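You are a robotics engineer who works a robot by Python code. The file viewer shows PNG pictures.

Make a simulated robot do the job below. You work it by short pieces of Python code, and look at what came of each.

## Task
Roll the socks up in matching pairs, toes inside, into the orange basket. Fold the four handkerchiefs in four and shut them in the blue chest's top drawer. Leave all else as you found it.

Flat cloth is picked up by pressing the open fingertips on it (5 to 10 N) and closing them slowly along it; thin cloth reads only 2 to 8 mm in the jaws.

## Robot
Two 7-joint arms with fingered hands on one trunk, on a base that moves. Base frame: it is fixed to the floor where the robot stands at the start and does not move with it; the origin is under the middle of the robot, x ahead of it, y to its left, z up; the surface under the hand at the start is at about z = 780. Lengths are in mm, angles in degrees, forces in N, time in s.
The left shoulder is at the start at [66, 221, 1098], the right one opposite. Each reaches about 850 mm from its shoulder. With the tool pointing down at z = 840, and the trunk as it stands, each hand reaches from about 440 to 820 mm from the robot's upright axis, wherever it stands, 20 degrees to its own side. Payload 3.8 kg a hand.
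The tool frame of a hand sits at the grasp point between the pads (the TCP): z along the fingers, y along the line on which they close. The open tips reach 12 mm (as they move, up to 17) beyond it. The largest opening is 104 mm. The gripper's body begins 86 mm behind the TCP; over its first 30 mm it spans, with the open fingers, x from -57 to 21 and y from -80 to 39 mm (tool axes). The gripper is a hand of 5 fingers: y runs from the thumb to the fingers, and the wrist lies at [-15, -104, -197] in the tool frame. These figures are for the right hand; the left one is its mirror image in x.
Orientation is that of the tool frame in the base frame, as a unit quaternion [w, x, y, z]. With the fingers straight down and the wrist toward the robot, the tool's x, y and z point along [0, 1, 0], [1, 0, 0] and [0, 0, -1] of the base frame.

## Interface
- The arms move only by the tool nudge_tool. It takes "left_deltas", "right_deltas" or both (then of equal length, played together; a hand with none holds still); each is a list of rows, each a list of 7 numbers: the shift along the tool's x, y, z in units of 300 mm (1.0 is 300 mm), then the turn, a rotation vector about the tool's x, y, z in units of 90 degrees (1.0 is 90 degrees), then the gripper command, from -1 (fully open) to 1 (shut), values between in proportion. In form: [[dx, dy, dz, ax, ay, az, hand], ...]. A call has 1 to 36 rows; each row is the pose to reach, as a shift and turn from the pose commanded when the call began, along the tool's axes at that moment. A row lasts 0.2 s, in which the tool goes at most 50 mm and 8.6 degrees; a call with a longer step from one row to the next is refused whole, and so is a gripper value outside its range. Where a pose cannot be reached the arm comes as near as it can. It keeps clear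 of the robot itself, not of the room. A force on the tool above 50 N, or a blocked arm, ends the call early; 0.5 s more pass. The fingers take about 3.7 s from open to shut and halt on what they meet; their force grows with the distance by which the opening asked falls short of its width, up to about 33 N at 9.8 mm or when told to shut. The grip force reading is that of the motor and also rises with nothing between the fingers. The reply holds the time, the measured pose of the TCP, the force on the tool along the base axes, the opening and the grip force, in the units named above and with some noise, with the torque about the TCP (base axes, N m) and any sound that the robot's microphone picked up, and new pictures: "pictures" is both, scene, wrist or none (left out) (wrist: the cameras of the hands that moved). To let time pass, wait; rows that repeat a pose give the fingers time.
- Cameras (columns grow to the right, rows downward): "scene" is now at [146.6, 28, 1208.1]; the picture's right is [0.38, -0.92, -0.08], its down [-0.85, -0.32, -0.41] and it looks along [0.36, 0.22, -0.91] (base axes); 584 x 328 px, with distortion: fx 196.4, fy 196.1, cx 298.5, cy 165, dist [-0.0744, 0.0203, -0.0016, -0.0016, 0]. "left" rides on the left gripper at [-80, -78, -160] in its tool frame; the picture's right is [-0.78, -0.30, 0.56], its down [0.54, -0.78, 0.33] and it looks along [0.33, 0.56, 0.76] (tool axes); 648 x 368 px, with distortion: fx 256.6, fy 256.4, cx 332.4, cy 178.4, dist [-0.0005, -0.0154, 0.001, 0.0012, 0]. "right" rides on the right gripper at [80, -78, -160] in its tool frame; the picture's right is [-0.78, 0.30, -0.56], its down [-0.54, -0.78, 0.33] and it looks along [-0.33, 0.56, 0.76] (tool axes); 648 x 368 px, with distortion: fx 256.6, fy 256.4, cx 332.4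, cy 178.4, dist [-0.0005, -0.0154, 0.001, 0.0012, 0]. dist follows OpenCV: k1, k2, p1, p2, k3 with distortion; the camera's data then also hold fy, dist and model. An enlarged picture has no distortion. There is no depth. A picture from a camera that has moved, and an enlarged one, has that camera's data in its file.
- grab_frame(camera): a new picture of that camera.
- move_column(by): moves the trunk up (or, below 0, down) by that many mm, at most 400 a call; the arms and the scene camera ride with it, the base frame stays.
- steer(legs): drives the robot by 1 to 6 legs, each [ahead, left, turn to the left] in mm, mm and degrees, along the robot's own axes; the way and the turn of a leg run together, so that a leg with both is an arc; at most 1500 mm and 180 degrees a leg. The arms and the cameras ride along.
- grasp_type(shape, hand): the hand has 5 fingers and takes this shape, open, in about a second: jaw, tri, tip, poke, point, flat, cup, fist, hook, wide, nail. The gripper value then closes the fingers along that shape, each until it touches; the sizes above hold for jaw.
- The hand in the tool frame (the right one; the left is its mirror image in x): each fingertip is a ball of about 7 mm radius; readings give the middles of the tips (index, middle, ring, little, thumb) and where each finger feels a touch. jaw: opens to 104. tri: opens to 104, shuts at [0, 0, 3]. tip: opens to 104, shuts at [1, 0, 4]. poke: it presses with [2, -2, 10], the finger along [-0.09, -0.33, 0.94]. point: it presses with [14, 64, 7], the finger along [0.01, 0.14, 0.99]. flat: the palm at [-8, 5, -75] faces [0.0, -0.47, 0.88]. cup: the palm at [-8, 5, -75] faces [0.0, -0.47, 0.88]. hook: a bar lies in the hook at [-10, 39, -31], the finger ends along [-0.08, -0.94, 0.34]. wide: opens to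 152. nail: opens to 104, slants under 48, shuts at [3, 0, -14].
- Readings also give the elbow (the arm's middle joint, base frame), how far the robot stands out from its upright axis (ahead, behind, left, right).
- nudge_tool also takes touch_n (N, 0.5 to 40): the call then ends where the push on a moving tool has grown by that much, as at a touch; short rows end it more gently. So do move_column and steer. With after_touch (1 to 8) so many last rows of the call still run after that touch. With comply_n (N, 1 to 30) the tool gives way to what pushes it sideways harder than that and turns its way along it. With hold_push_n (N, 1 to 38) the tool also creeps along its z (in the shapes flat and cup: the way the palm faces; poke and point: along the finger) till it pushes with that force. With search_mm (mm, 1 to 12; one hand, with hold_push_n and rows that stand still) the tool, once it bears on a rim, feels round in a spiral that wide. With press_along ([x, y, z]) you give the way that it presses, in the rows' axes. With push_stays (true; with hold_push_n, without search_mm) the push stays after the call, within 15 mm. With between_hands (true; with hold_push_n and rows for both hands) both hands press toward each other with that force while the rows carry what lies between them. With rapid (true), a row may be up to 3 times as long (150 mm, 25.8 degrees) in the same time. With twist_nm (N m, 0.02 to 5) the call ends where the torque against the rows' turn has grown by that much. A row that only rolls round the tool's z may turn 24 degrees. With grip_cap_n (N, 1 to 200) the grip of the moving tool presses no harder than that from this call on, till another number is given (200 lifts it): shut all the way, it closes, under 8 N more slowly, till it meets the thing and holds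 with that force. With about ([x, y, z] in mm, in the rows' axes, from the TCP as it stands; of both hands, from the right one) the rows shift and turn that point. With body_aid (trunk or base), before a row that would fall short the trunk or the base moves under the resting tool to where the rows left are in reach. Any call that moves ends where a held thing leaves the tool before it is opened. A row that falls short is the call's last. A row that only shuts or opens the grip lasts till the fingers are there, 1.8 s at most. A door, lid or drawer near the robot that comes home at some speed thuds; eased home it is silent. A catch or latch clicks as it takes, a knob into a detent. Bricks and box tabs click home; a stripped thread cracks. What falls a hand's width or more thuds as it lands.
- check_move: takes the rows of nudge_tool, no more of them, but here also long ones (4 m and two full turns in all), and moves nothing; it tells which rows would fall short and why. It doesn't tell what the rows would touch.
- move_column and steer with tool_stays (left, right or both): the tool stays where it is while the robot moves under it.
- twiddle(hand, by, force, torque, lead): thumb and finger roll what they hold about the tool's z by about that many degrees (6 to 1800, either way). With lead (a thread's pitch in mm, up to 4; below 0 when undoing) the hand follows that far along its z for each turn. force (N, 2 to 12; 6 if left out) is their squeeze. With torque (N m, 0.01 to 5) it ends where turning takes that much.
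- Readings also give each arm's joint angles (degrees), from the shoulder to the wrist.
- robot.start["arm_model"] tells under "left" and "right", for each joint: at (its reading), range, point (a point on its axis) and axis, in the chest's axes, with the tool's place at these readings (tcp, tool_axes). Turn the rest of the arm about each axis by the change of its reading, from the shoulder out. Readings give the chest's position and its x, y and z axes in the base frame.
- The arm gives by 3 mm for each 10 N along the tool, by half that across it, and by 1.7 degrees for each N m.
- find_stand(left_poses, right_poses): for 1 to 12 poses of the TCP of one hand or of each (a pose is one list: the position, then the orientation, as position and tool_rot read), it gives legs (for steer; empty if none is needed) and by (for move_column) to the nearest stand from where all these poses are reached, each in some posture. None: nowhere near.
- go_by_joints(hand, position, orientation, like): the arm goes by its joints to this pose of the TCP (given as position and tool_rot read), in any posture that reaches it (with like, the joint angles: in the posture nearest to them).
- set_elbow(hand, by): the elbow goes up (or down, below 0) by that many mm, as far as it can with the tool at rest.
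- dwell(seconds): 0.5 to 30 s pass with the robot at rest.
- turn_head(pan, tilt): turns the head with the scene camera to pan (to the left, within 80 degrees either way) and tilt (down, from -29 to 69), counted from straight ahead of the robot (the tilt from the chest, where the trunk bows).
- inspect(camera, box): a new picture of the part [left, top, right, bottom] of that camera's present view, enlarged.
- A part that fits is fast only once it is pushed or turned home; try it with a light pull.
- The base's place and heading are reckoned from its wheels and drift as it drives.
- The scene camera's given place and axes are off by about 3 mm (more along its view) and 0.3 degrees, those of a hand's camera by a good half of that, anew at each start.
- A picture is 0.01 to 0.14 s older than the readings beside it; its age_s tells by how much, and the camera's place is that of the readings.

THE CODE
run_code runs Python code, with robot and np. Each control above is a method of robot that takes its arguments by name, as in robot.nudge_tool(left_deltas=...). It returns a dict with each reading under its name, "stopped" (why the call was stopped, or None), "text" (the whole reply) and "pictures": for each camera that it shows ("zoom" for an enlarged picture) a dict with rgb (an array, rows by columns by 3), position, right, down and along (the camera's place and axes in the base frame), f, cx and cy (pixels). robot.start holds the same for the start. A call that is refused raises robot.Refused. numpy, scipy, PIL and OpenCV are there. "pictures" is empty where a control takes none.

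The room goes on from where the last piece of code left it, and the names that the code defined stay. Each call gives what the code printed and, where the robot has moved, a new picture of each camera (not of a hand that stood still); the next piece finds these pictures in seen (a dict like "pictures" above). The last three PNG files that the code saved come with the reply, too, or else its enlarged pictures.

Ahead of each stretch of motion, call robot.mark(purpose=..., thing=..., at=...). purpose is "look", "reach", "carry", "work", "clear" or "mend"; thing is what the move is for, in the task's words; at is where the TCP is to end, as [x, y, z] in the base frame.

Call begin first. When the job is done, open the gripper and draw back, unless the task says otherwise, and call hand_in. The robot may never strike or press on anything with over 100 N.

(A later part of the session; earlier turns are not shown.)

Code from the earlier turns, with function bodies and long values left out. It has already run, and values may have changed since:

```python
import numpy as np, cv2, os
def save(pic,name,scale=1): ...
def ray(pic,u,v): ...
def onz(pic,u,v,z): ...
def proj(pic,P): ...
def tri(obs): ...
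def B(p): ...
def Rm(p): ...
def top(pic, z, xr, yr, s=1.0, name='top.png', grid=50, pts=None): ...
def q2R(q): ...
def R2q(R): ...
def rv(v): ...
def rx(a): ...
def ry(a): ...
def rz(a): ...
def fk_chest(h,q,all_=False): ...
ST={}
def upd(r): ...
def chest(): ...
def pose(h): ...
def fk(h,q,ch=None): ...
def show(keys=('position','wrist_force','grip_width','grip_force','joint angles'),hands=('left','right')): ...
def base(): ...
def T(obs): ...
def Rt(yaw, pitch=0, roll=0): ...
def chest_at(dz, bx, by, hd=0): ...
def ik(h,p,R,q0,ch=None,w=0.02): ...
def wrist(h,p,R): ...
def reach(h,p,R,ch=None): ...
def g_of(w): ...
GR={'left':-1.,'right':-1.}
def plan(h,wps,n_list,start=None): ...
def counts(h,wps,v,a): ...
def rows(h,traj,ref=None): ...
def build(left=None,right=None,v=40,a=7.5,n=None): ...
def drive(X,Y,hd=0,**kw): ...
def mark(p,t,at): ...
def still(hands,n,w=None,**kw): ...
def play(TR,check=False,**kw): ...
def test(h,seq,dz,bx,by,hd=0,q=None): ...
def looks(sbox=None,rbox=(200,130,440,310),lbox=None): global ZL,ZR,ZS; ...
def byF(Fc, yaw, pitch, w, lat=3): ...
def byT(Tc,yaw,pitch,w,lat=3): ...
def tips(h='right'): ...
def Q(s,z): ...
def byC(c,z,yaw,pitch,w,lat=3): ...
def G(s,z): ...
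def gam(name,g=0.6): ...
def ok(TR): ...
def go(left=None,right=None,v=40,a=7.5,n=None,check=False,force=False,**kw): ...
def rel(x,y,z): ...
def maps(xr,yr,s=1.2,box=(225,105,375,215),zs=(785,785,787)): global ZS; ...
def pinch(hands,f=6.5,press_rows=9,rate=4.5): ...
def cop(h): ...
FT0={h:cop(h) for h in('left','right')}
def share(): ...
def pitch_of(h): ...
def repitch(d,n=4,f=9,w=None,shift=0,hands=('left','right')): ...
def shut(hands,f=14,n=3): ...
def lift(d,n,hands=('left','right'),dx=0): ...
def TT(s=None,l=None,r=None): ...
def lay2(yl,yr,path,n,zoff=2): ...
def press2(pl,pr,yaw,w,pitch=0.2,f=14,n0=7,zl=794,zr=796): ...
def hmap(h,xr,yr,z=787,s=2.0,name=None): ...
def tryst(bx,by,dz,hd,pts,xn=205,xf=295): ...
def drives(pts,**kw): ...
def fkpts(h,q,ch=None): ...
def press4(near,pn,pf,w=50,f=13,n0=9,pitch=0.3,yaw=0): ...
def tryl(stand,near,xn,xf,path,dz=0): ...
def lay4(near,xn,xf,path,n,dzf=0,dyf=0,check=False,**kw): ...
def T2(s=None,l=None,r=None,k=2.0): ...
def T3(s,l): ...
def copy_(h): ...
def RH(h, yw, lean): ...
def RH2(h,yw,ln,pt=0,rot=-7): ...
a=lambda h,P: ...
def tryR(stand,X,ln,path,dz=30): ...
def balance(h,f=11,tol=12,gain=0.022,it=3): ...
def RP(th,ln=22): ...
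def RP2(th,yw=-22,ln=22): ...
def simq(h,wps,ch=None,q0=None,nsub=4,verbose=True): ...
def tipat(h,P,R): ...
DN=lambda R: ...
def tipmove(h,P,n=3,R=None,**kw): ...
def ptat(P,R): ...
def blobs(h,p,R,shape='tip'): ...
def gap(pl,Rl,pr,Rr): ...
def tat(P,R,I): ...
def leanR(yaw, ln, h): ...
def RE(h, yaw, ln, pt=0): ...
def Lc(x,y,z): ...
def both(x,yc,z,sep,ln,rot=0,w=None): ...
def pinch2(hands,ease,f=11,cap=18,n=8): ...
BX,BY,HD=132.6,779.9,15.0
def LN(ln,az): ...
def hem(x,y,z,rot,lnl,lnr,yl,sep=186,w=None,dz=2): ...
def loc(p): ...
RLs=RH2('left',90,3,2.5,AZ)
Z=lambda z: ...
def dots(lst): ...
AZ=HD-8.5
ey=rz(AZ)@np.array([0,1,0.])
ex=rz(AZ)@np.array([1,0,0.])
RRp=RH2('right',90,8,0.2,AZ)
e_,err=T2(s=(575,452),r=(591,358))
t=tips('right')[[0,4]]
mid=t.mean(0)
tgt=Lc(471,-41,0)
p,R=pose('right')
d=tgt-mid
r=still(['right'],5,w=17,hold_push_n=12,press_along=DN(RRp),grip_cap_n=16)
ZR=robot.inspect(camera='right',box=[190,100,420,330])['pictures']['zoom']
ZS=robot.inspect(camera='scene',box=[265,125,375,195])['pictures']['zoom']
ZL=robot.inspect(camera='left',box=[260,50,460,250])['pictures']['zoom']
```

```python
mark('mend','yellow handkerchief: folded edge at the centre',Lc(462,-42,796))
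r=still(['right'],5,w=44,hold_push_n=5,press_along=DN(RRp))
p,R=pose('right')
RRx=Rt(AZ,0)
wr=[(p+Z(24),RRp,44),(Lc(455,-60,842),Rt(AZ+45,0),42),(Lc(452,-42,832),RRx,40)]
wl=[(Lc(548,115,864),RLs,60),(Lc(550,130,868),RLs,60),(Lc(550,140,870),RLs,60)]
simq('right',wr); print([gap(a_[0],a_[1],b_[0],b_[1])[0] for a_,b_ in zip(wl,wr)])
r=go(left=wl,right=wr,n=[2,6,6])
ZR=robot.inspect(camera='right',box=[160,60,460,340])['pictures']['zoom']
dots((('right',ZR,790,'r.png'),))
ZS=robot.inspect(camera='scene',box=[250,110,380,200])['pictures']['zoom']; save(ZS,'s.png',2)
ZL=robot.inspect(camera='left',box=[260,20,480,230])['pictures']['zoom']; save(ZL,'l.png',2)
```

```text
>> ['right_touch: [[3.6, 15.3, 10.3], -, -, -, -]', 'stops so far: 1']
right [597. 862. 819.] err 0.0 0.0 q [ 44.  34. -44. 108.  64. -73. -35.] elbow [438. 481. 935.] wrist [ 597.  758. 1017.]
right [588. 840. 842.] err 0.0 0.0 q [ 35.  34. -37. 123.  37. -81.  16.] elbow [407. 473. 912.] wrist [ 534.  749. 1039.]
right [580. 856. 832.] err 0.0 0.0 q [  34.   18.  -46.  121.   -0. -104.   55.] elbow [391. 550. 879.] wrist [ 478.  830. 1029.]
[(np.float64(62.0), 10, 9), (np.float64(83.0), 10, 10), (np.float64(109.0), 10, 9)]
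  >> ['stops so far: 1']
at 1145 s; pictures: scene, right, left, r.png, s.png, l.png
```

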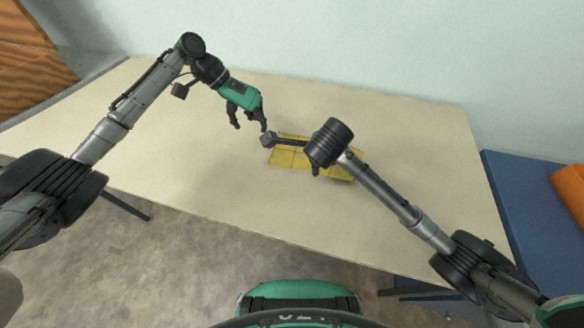

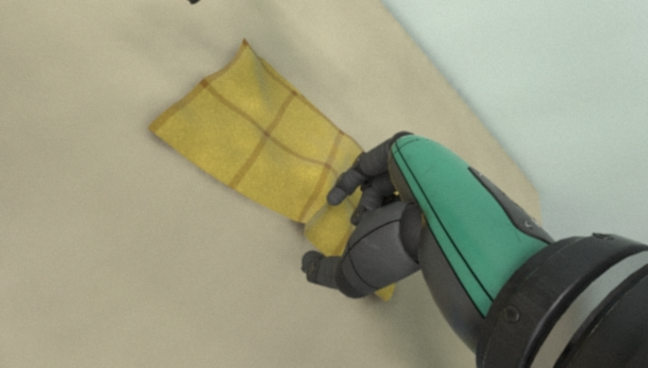

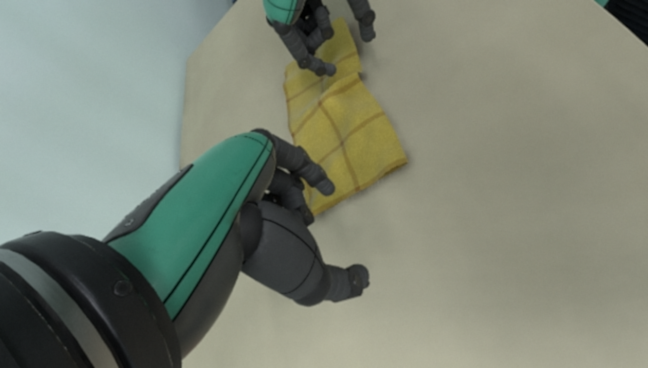

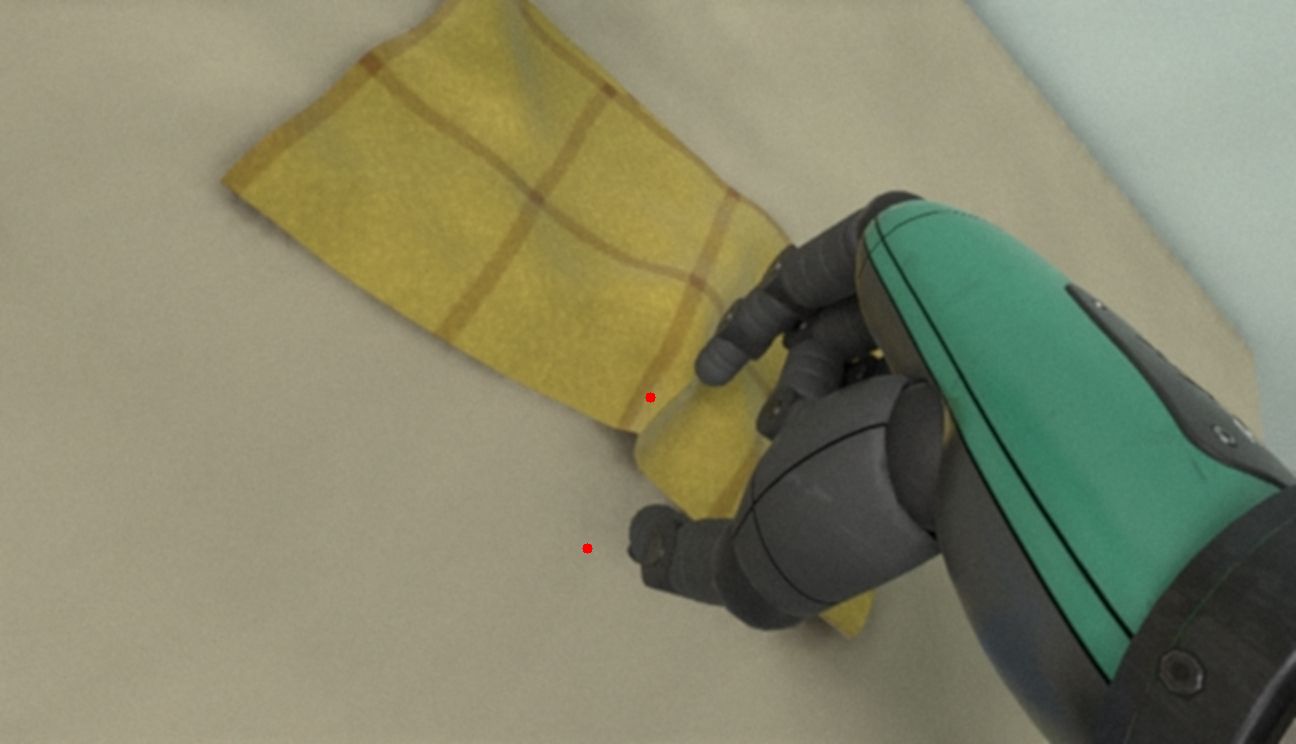

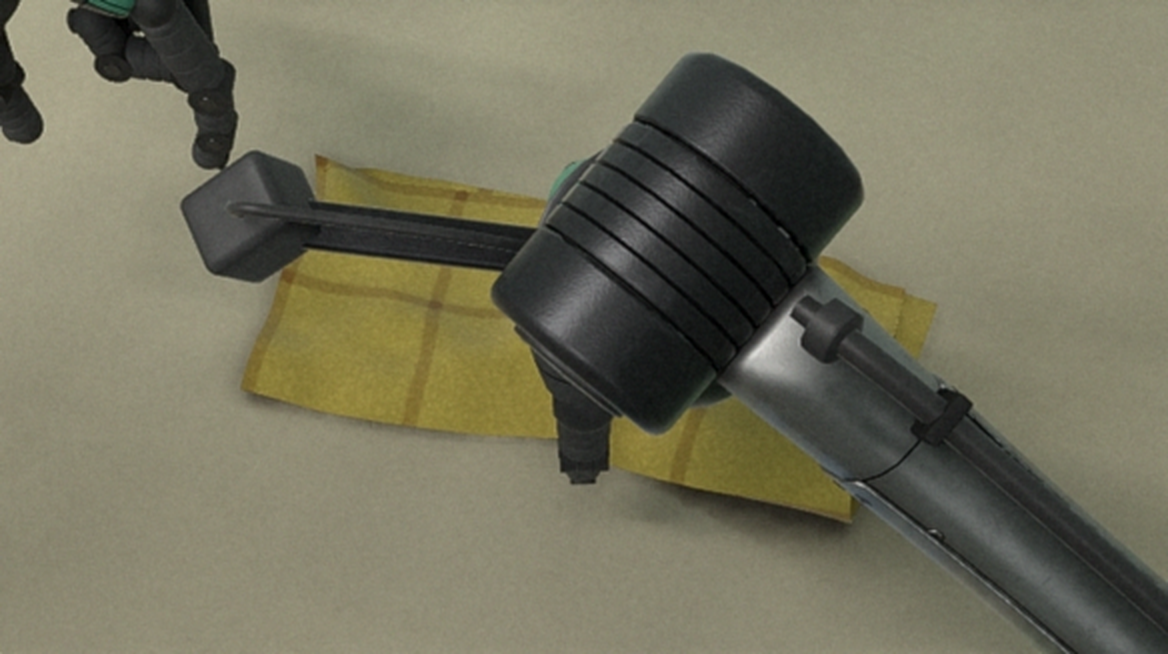

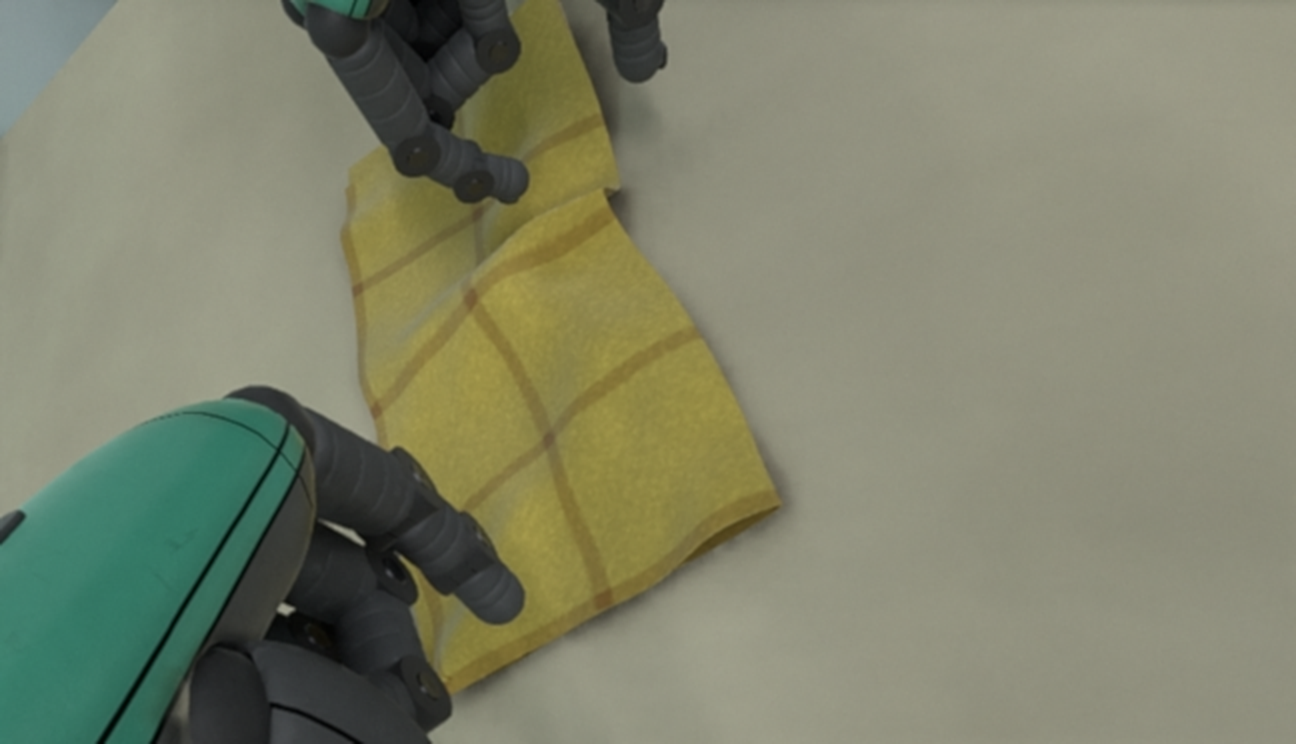

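```python
print([loc(Rm(onz(ZS,u/2,v/2,z))) for u,v,z in [(680,485,798),(850,521,795),(410,425,796),(937,303,785)]])
RRi=Rt(AZ+10,14); IR=np.array(ST['right_fingertips'][0],float); IL=np.array(ST['left_fingertips'][0],float); print(IR,IL)
RLi=RH2('left',90,3,10,AZ)
wl=[(tat(Lc(500,45,835),RLi,IL),RLi,None),(tat(Lc(496,40,806),RLi,IL),RLi,None),(tat(Lc(496,40,790.5),RLi,IL),RLi,None)]
wr=[(tat(Lc(452,-102,836),RRi,IR),RRi,None),(tat(Lc(450,-104,808),RRi,IR),RRi,None),(tat(Lc(450,-104,791),RRi,IR),RRi,None)]
simq('right',wr); print([gap(a_[0],a_[1],b_[0],b_[1])[0] for a_,b_ in zip(wl,wr)])
for h in ('left','right'): FT0[h]=cop(h)
r=go(left=wl,right=wr,n=[4,2,3])
r=still(['left','right'],2,hold_push_n=5)
pL,_=pose('left'); pR,_=pose('right')
r=go(left=[(pL+ey*2,RLi,None)],right=[(pR+rz(HD)@np.array([11,-32,0]),RRi,None)],n=[5],hold_push_n=5)
for h in ('left','right'): print(h,loc(tips(h)[0]),tips(h)[4][2].round(1),np.round(copy_(h),1))
ZR=robot.inspect(camera='right',box=[120,0,440,300])['pictures']['zoom']; save(ZR,'r.png',2)
ZS=robot.inspect(camera='scene',box=[250,110,380,200])['pictures']['zoom']; save(ZS,'s.png',2)
ZL=robot.inspect(camera='left',box=[230,20,480,280])['pictures']['zoom']; save(ZL,'l.png',2)
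```

```text
[array([434., -81., 798.]), array([ 420., -144.,  795.]), array([463.,  24., 796.]), array([ 536., -202.,  785.])]
[ 0.1 27.1  4.8] [ 0.  37.4  4.5]
right [572. 791. 847.] err 0.0 0.0 q [  33.   25.  -33.  125.   23. -109.   42.] elbow [399. 510. 892.] wrist [ 524.  762. 1064.]
right [570. 789. 819.] err 0.0 0.0 q [  30.   27.  -34.  124.   22. -105.   42.] elbow [386. 499. 887.] wrist [ 523.  759. 1036.]
right [570. 789. 802.] err 0.0 0.0 q [  28.   27.  -34.  123.   20. -102.   42.] elbow [379. 495. 885.] wrist [ 523.  759. 1019.]
[(np.float64(97.0), 9, 9), (np.float64(94.0), 9, 9), (np.float64(94.0), 9, 9)]
  >> ['right_touch: [[2.9, 28.8, 12.1], -, -, -, -]', 'stops so far: 1']
  >> ['right_touch: [[2.7, 29.5, 13.2], -, -, -, -]', 'stops so far: 1']
  >> ['right_touch: [[3.4, 27.9, 12.1], -, -, -, -]', 'stops so far: 1']
left [496.  40. 792.] 805.9 [ 5.8 48.6]
right [ 461. -136.  794.] 805.3 [ 5.  22.4]
at 1150 s; pictures: scene, right, left, r.png, s.png, l.png
```

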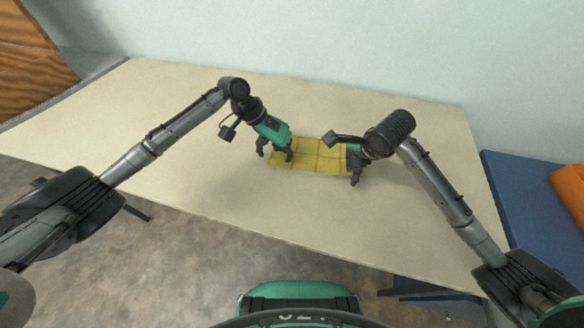

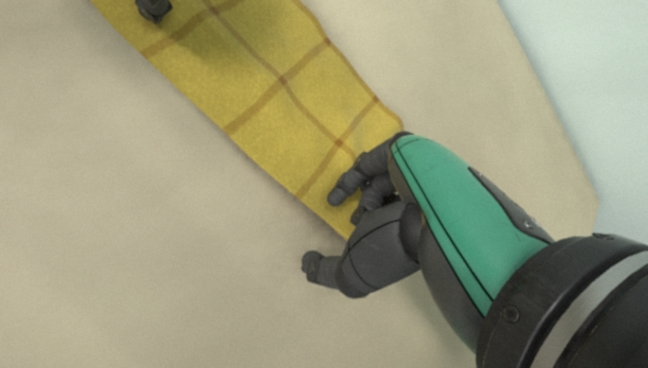

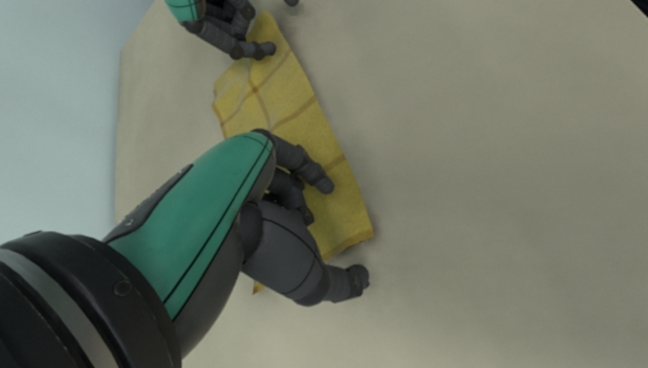

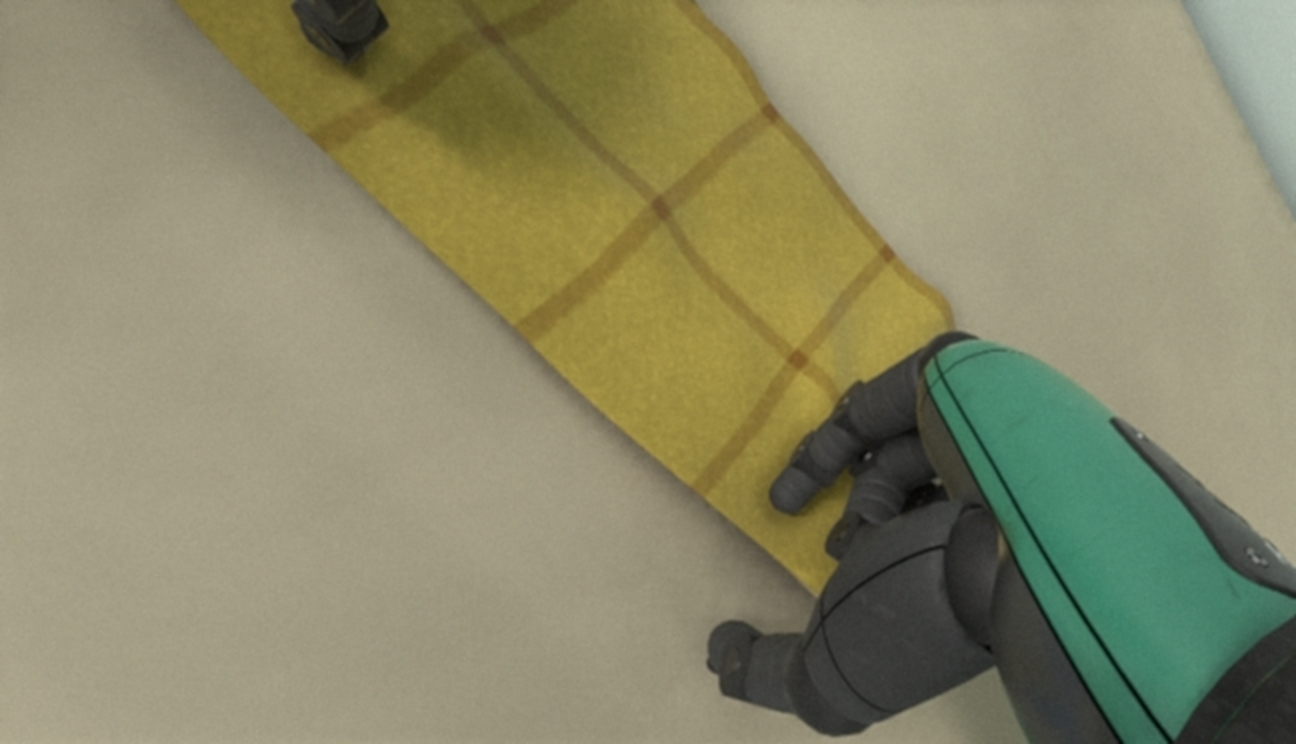

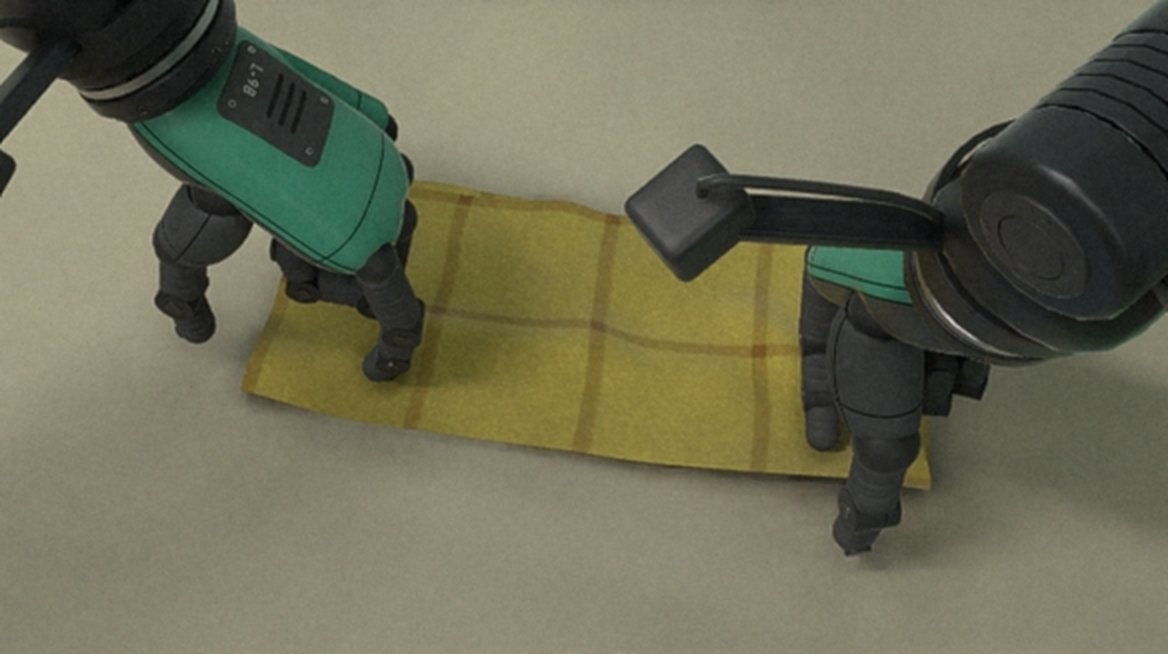

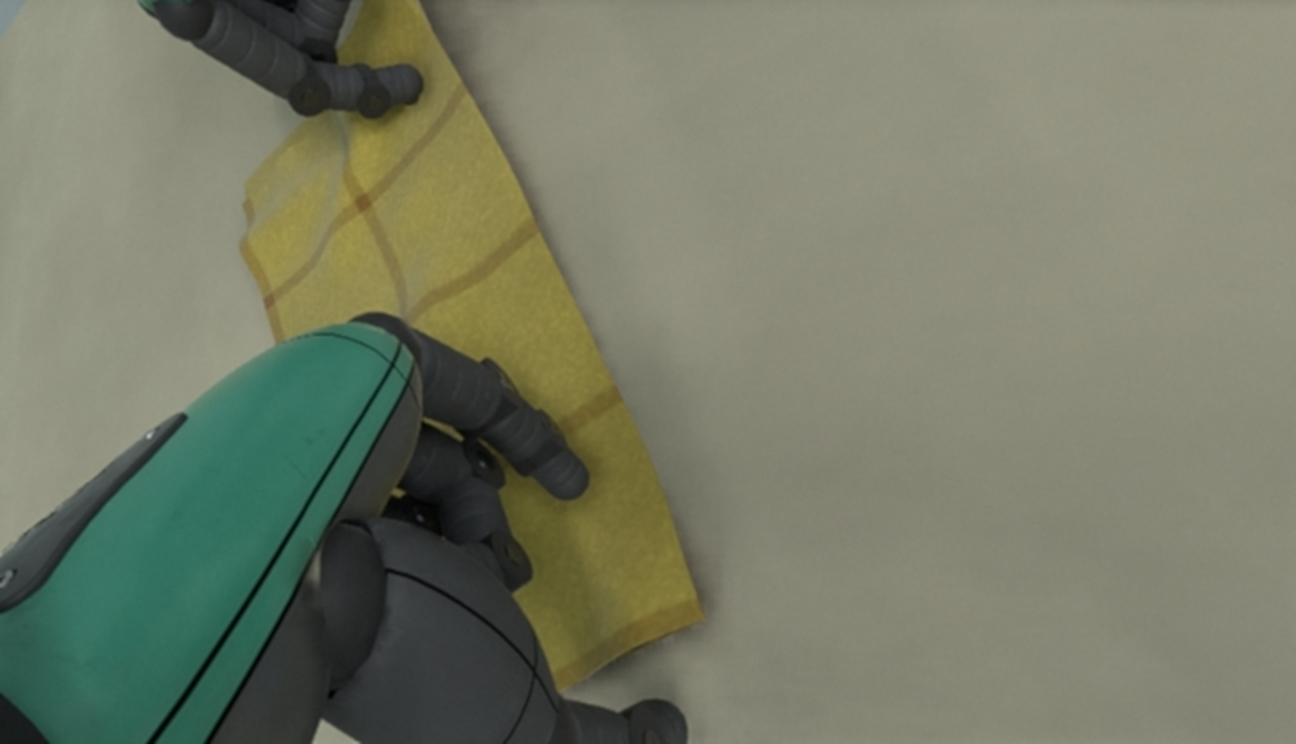

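```python
print([loc(Rm(onz(ZR,u/2,v/2,z))) for u,v,z in [(513,324,798),(580,262,796),(652,200,790)]],[loc(Rm(onz(ZS,u/2,v/2,z))) for u,v,z in [(574,451,798),(590,324,790)]])
RRx=Rt(AZ,-3)
pL,_=pose('left'); pR,_=pose('right')
mark('reach','yellow handkerchief: folded edge at the centre',Lc(456,-39,796))
wl=[(pL+Z(22),RLi,None),(Lc(530,100,850),RLs,60),(Lc(545,110,856),RLs,60)]
wr=[(pR+Z(26),RRi,None),(Lc(454,-50,830),RRx,38),(Lc(455,-39,820),RRx,38)]
print([gap(a_[0],a_[1],b_[0],b_[1])[0] for a_,b_ in zip(wl,wr)])
r=go(left=wl,right=wr,n=[2,4,2])
ZR=robot.inspect(camera='right',box=[220,110,420,310])['pictures']['zoom']
dots((('right',ZR,792,'r.png'),))
ZL=robot.inspect(camera='left',box=[260,20,480,230])['pictures']['zoom']; save(ZL,'l.png',2)
print([loc(t) for t in tips('right')[[0,4]]])
```

```text
[array([455., -39., 798.]), array([483., -42., 796.]), array([520., -47., 790.])] [array([450., -41., 798.]), array([520., -51., 790.])]
[(np.float64(112.0), 6, 0), (np.float64(74.0), 10, 9), (np.float64(75.0), 10, 9)]
  >> ['stops so far: 1']
[array([481., -44., 816.]), array([429., -36., 814.])]
at 1152 s; pictures: scene, right, left, r.png, l.png
```

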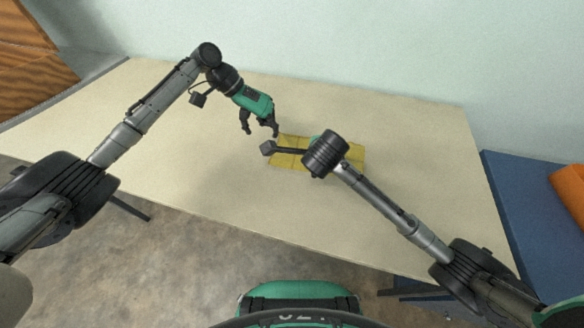

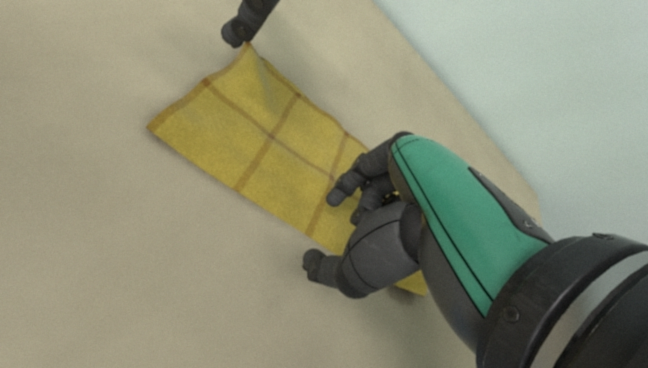

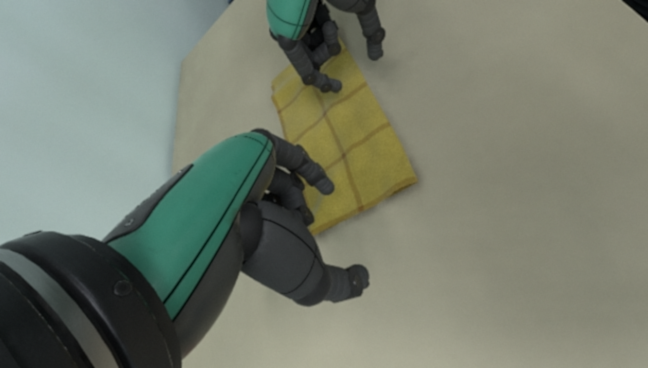

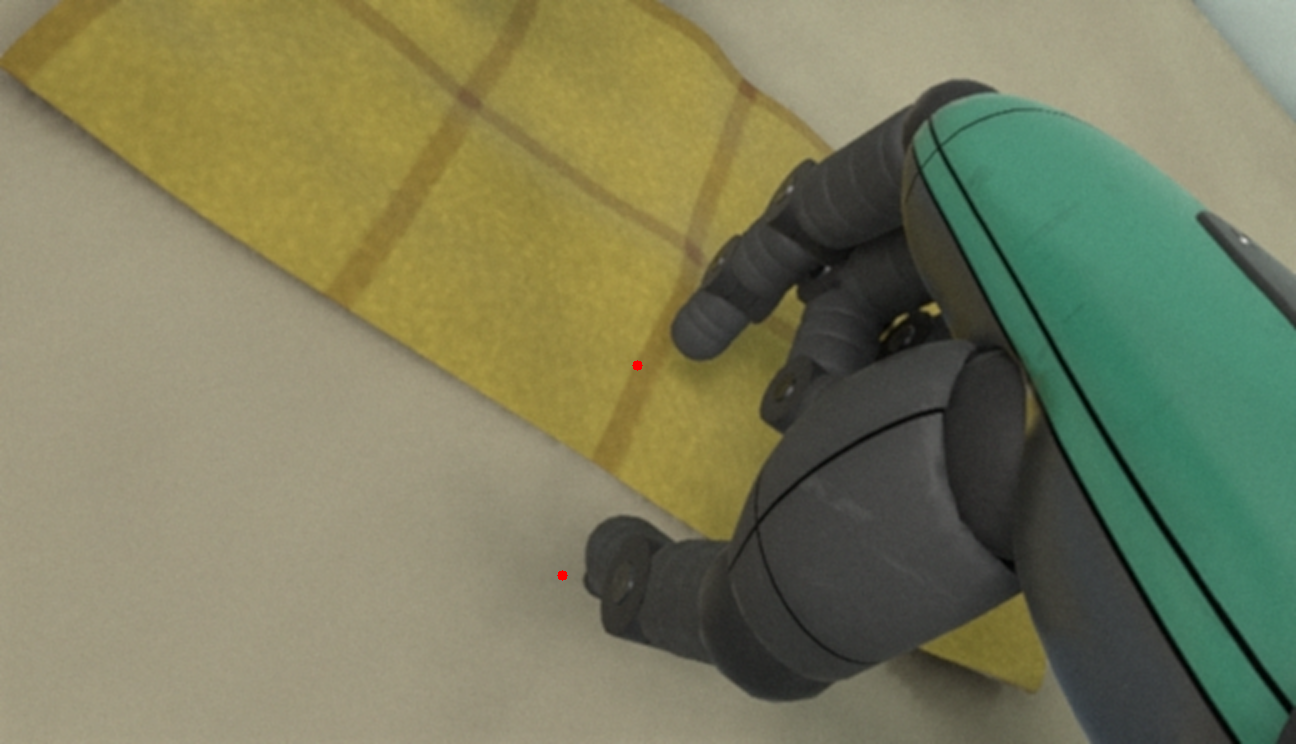

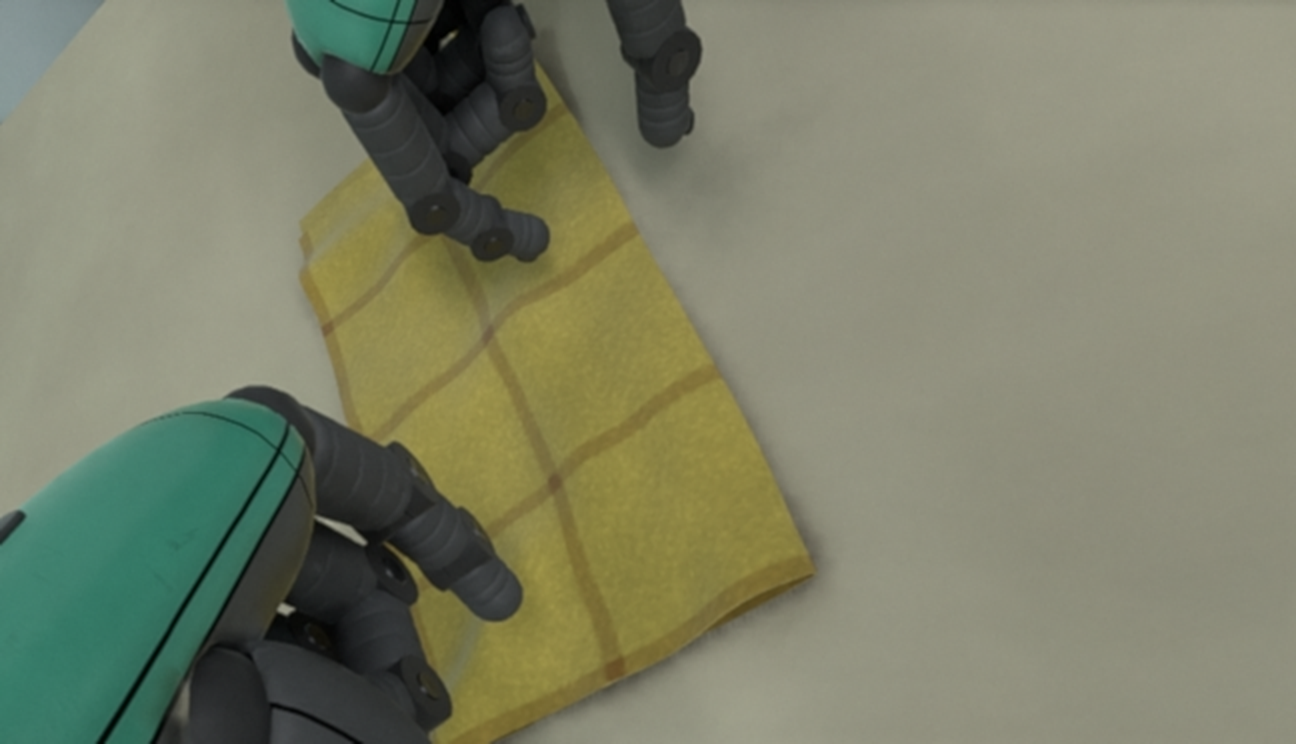

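```python
print(pose('right'),pose('left'))
```

```text
(array([582.5, 859.3, 817.8]), array([[-0.1,  1. ,  0. ],
       [ 1. ,  0.1,  0. ],
       [-0. ,  0. , -1. ]])) (array([ 631. , 1028.5,  853.3]), array([[ 1. ,  0.1,  0. ],
       [ 0.1, -1. ,  0.1],
       [ 0. , -0.1, -1. ]]))
at 1152 s; pictures: none, as the robot has not moved
```

```python
ZS=robot.grab_frame(camera='scene')['pictures']['scene']
ZR=robot.grab_frame(camera='right')['pictures']['right']
ZL=robot.grab_frame(camera='left')['pictures']['left']
save(ZS,'s.png',2)
dots((('right',ZR,785,'r.png'),))
save(ZL,'l.png',2)
print(AZ,ex,ey,loc(pose('right')[0]),[loc(t) for t in tips('right')])
```

```text
6.5 [1.  0.1 0. ] [-0.1  1.   0. ] [455. -40. 818.] [array([481., -44., 816.]), array([447., -48., 864.]), array([442., -63., 874.]), array([439., -74., 880.]), array([429., -36., 814.])]
at 1152 s; pictures: s.png, r.png, l.png
```

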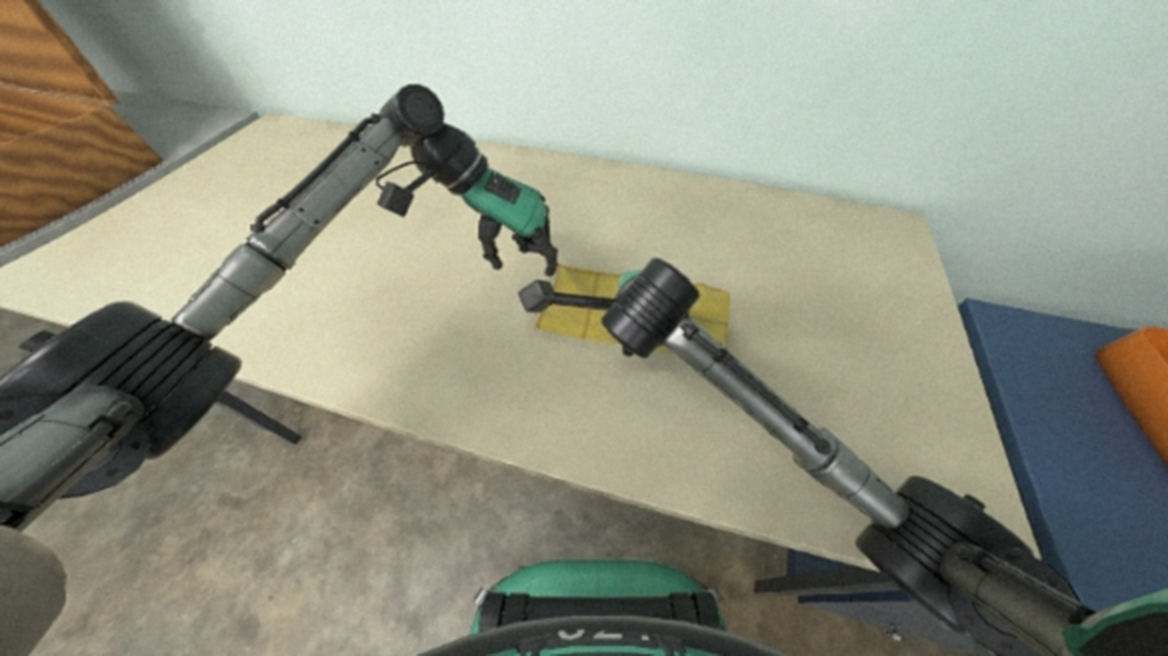

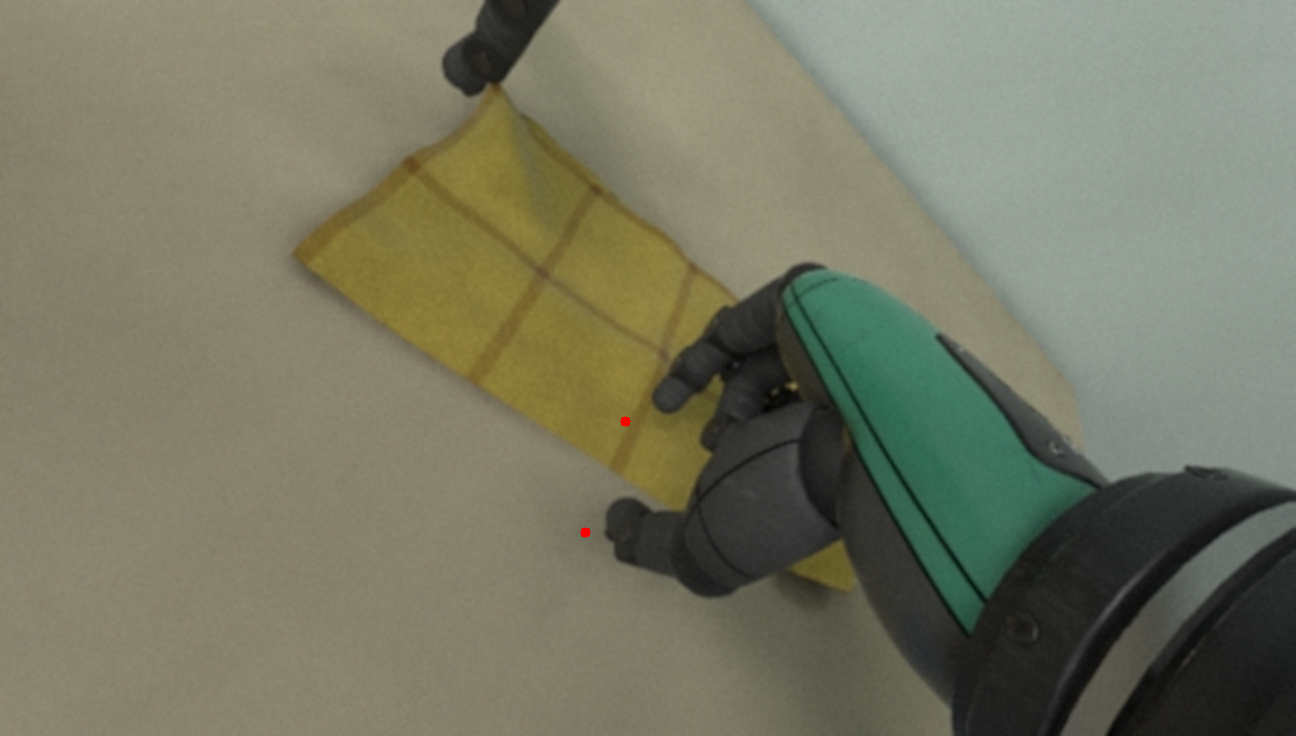

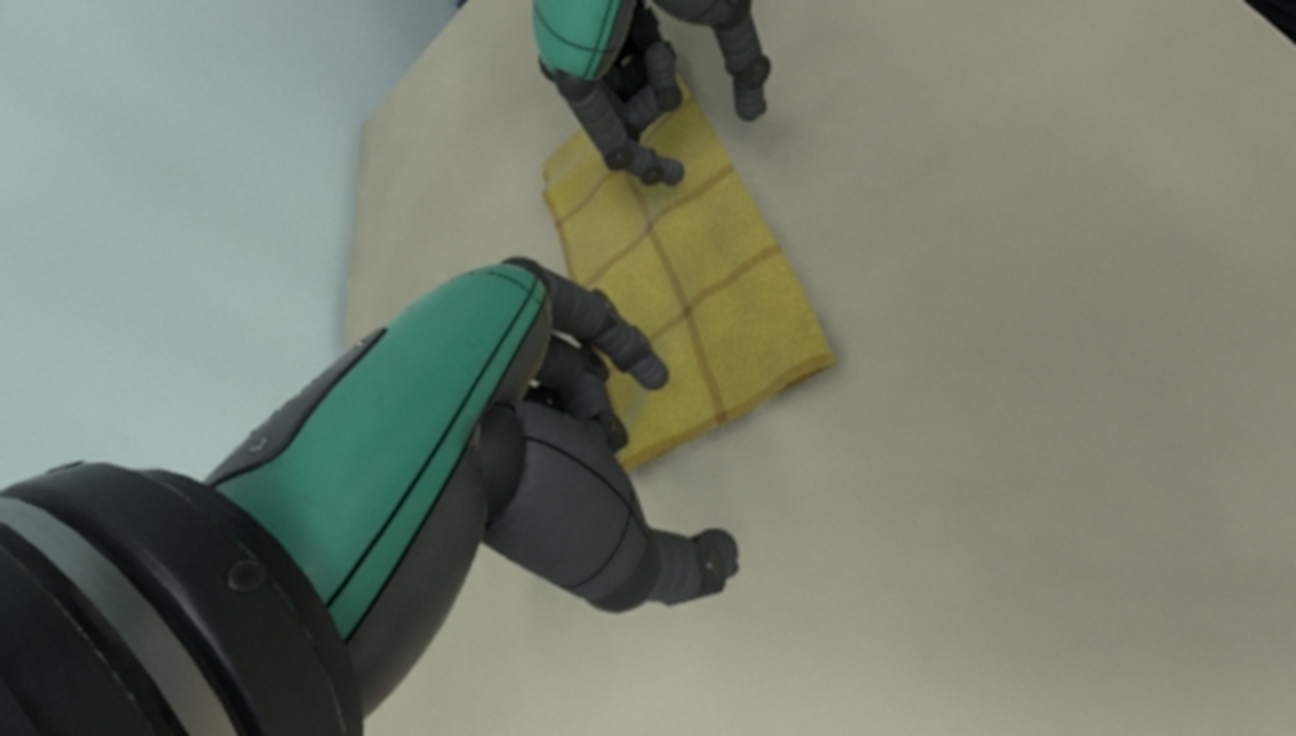

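```python
P=Lc(457,-38,796)
mark('reach','yellow handkerchief, middle of its folded edge',P)
FT0['right']=cop('right')
r=go(right=[(P,RRx,None)],n=[4])
print(r['stopped'],np.round(copy_('right'),1),pose('right')[0],tips('right')[[0,4]].round(1))
r=still(['right'],4,hold_push_n=3,press_along=DN(RRx))
print(r['stopped'],np.round(copy_('right'),1),pose('right')[0],tips('right')[[0,4]].round(1))
print([l for l in r['text'].split('\n') if 'touch' in l])
```

```text
>> ['right_touch: [-, -, -, -, [3.9, -29.6, 12.2]]', 'stops so far: 1']
None [  3.5 -24.3] [583.9 861.5 798. ] [[609.6 864.3 796.1]
 [557.6 858.2 794.6]]
  >> ['right_touch: [-, -, -, -, [3.7, -31.2, 11.5]]', 'stops so far: 1']
None [  1.2 -26.1] [584.3 861.7 798.6] [[610.  864.5 796.9]
 [557.3 858.3 794.5]]
['right_touch: [-, -, -, -, [3.7, -31.2, 11.5]]']
at 1154 s; pictures: scene, right
```

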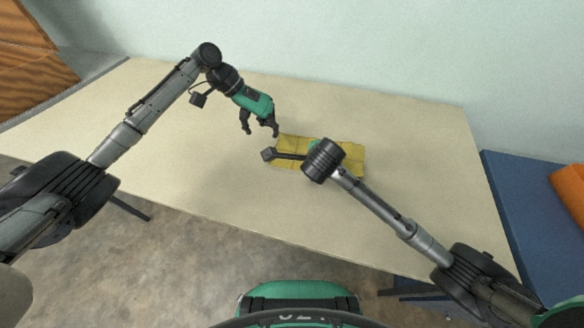

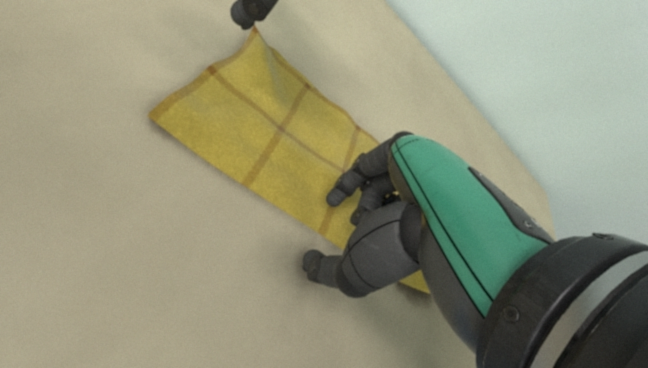

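```python
p,R=pose('right')
RRx2=Rt(AZ,0.5)
r=go(right=[(p+Z(-1.0),RRx2,None)],n=[4],hold_push_n=4,press_along=DN(RRx))
print(r['stopped'],np.round(copy_('right'),1),pose('right')[0],tips('right')[[0,4]].round(1))
looks(None,(220,130,440,300))
```

```text
>> ['stops so far: 1']
None [ 3.1 39.1] [584.2 861.6 797.8] [[609.8 864.5 794.6]
 [557.1 858.  795.2]]
at 1155 s; pictures: scene, right, r.png
```

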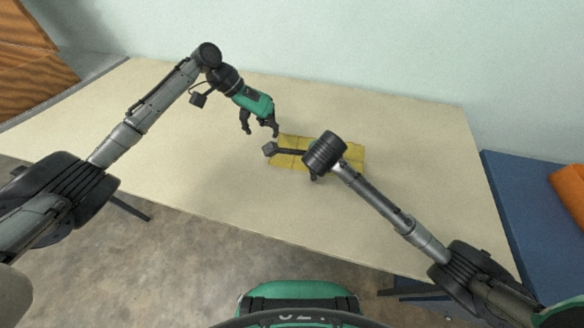

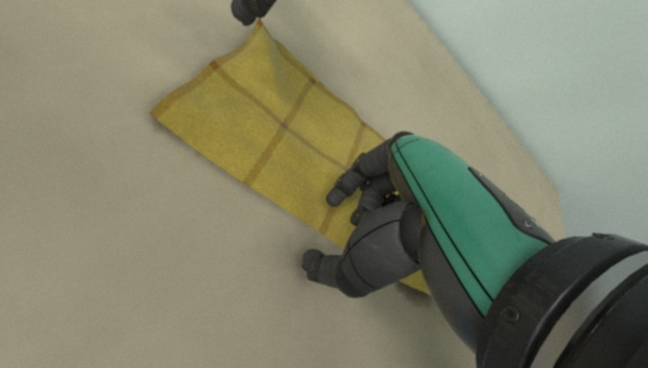

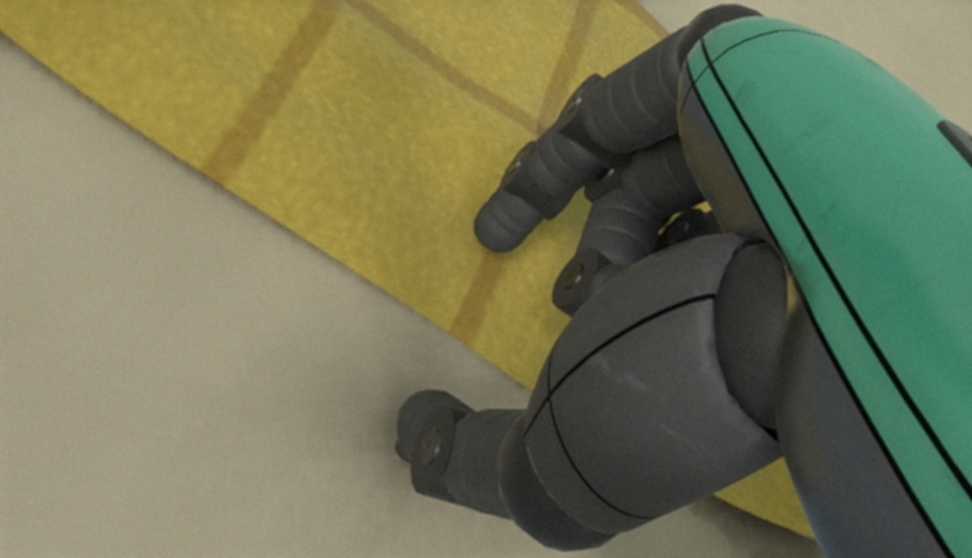

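```python
p,R=pose('right')
RRx3=Rt(AZ,-0.8)
r=go(right=[(p,RRx3,None)],n=[2],hold_push_n=4,press_along=DN(RRx))
print(np.round(copy_('right'),1))
mark('work','yellow handkerchief, pinch the folded edge',p)
r=pinch2(['right'],0,f=4,cap=15,n=8)
print(r['stopped'],tips('right')[[0,4]].round(1))
looks(None,(220,130,440,300),(200,20,440,200))
```

```text
>> ['stops so far: 1']
[ 2.9 37. ]
  >> ['stops so far: 1', 'stopped in row 10 (right hand): the held thing left the tool; the commanded pose is now the measured one']
right 0.0 2.4 [ 5.1 -3.5] [584.7 862.4 797.8]
stopped in row 10 (right hand): the held thing left the tool; the commanded pose is now the measured one [[588.9 865.1 793.1]
 [579.3 862.  793.8]]
at 1160 s; pictures: scene, right, r.png, l.png
```

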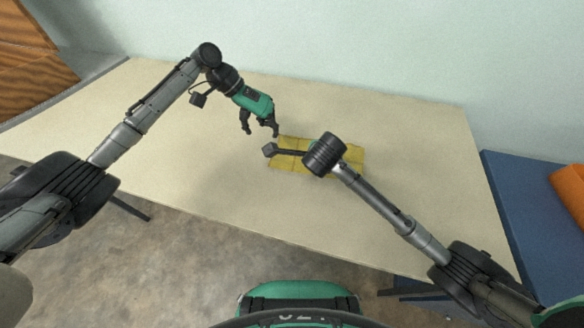

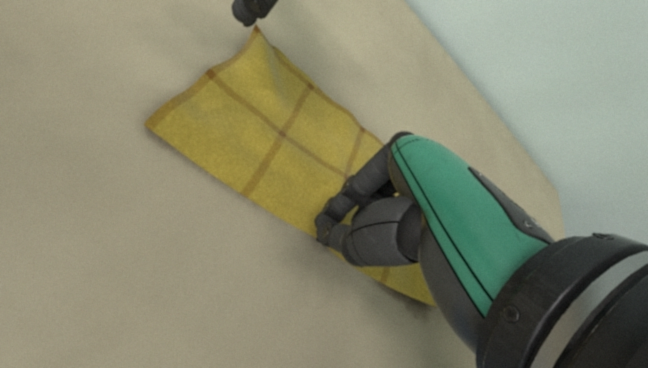

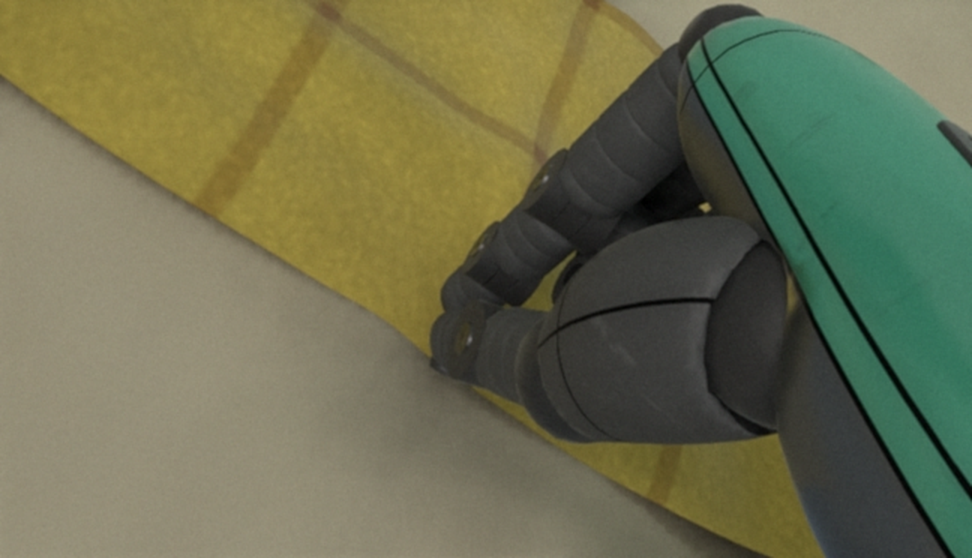

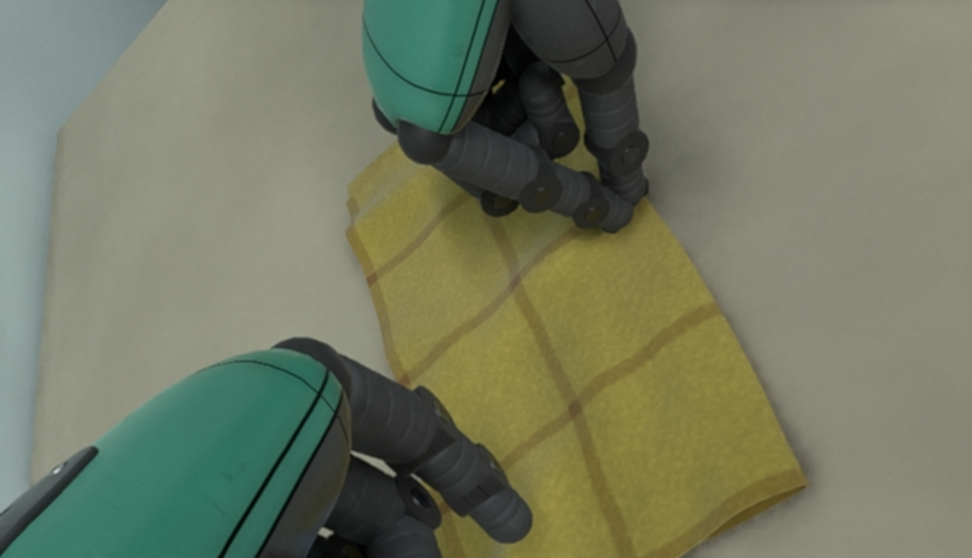

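```python
import linecache
ks=[k for k in linecache.cache if not k.startswith('/')]
print(len(ks),ks[:3],ks[-3:])
print(pinch2.__code__.co_filename, Lc.__code__.co_filename, RP2.__code__.co_filename)
```

```text
379 ['code0', 'code1', 'code2'] ['code376', 'code377', 'code378']
code337 code333 code287
at 1160 s; pictures: none, as the robot has not moved
```

```python
GR['right']=g_of(0)
S=robot.grab_frame(camera='scene')['pictures']['scene']
ZS=robot.inspect(camera='scene',box=[200,100,440,260])['pictures']['zoom']
top(ZS,783,(330,760),(600,1060),2.2,'a.png',50)
Lf=robot.grab_frame(camera='left')['pictures']['left']
top(Lf,786,(530,760),(680,1040),3,'b.png',20,pts=tips('right')[[0,4]])
print({k:v for k,v in ST.items() if 'stand' in k or 'out' in k})
```

```text
{'stands out': [620.0, 380.0, 430.0, 360.0], "left joints allow a turn about the tool's z of": [110.0, -220.0], "right joints allow a turn about the tool's z of": [40.0, -240.0], 'right hand out of reach, approached as far as the arm can': 'row 6 (row 6: joint 4 at its end (1 is at the shoulder); short by 20.0 mm and 5.0 degrees)'}
at 1160 s; pictures: a.png, b.png
```

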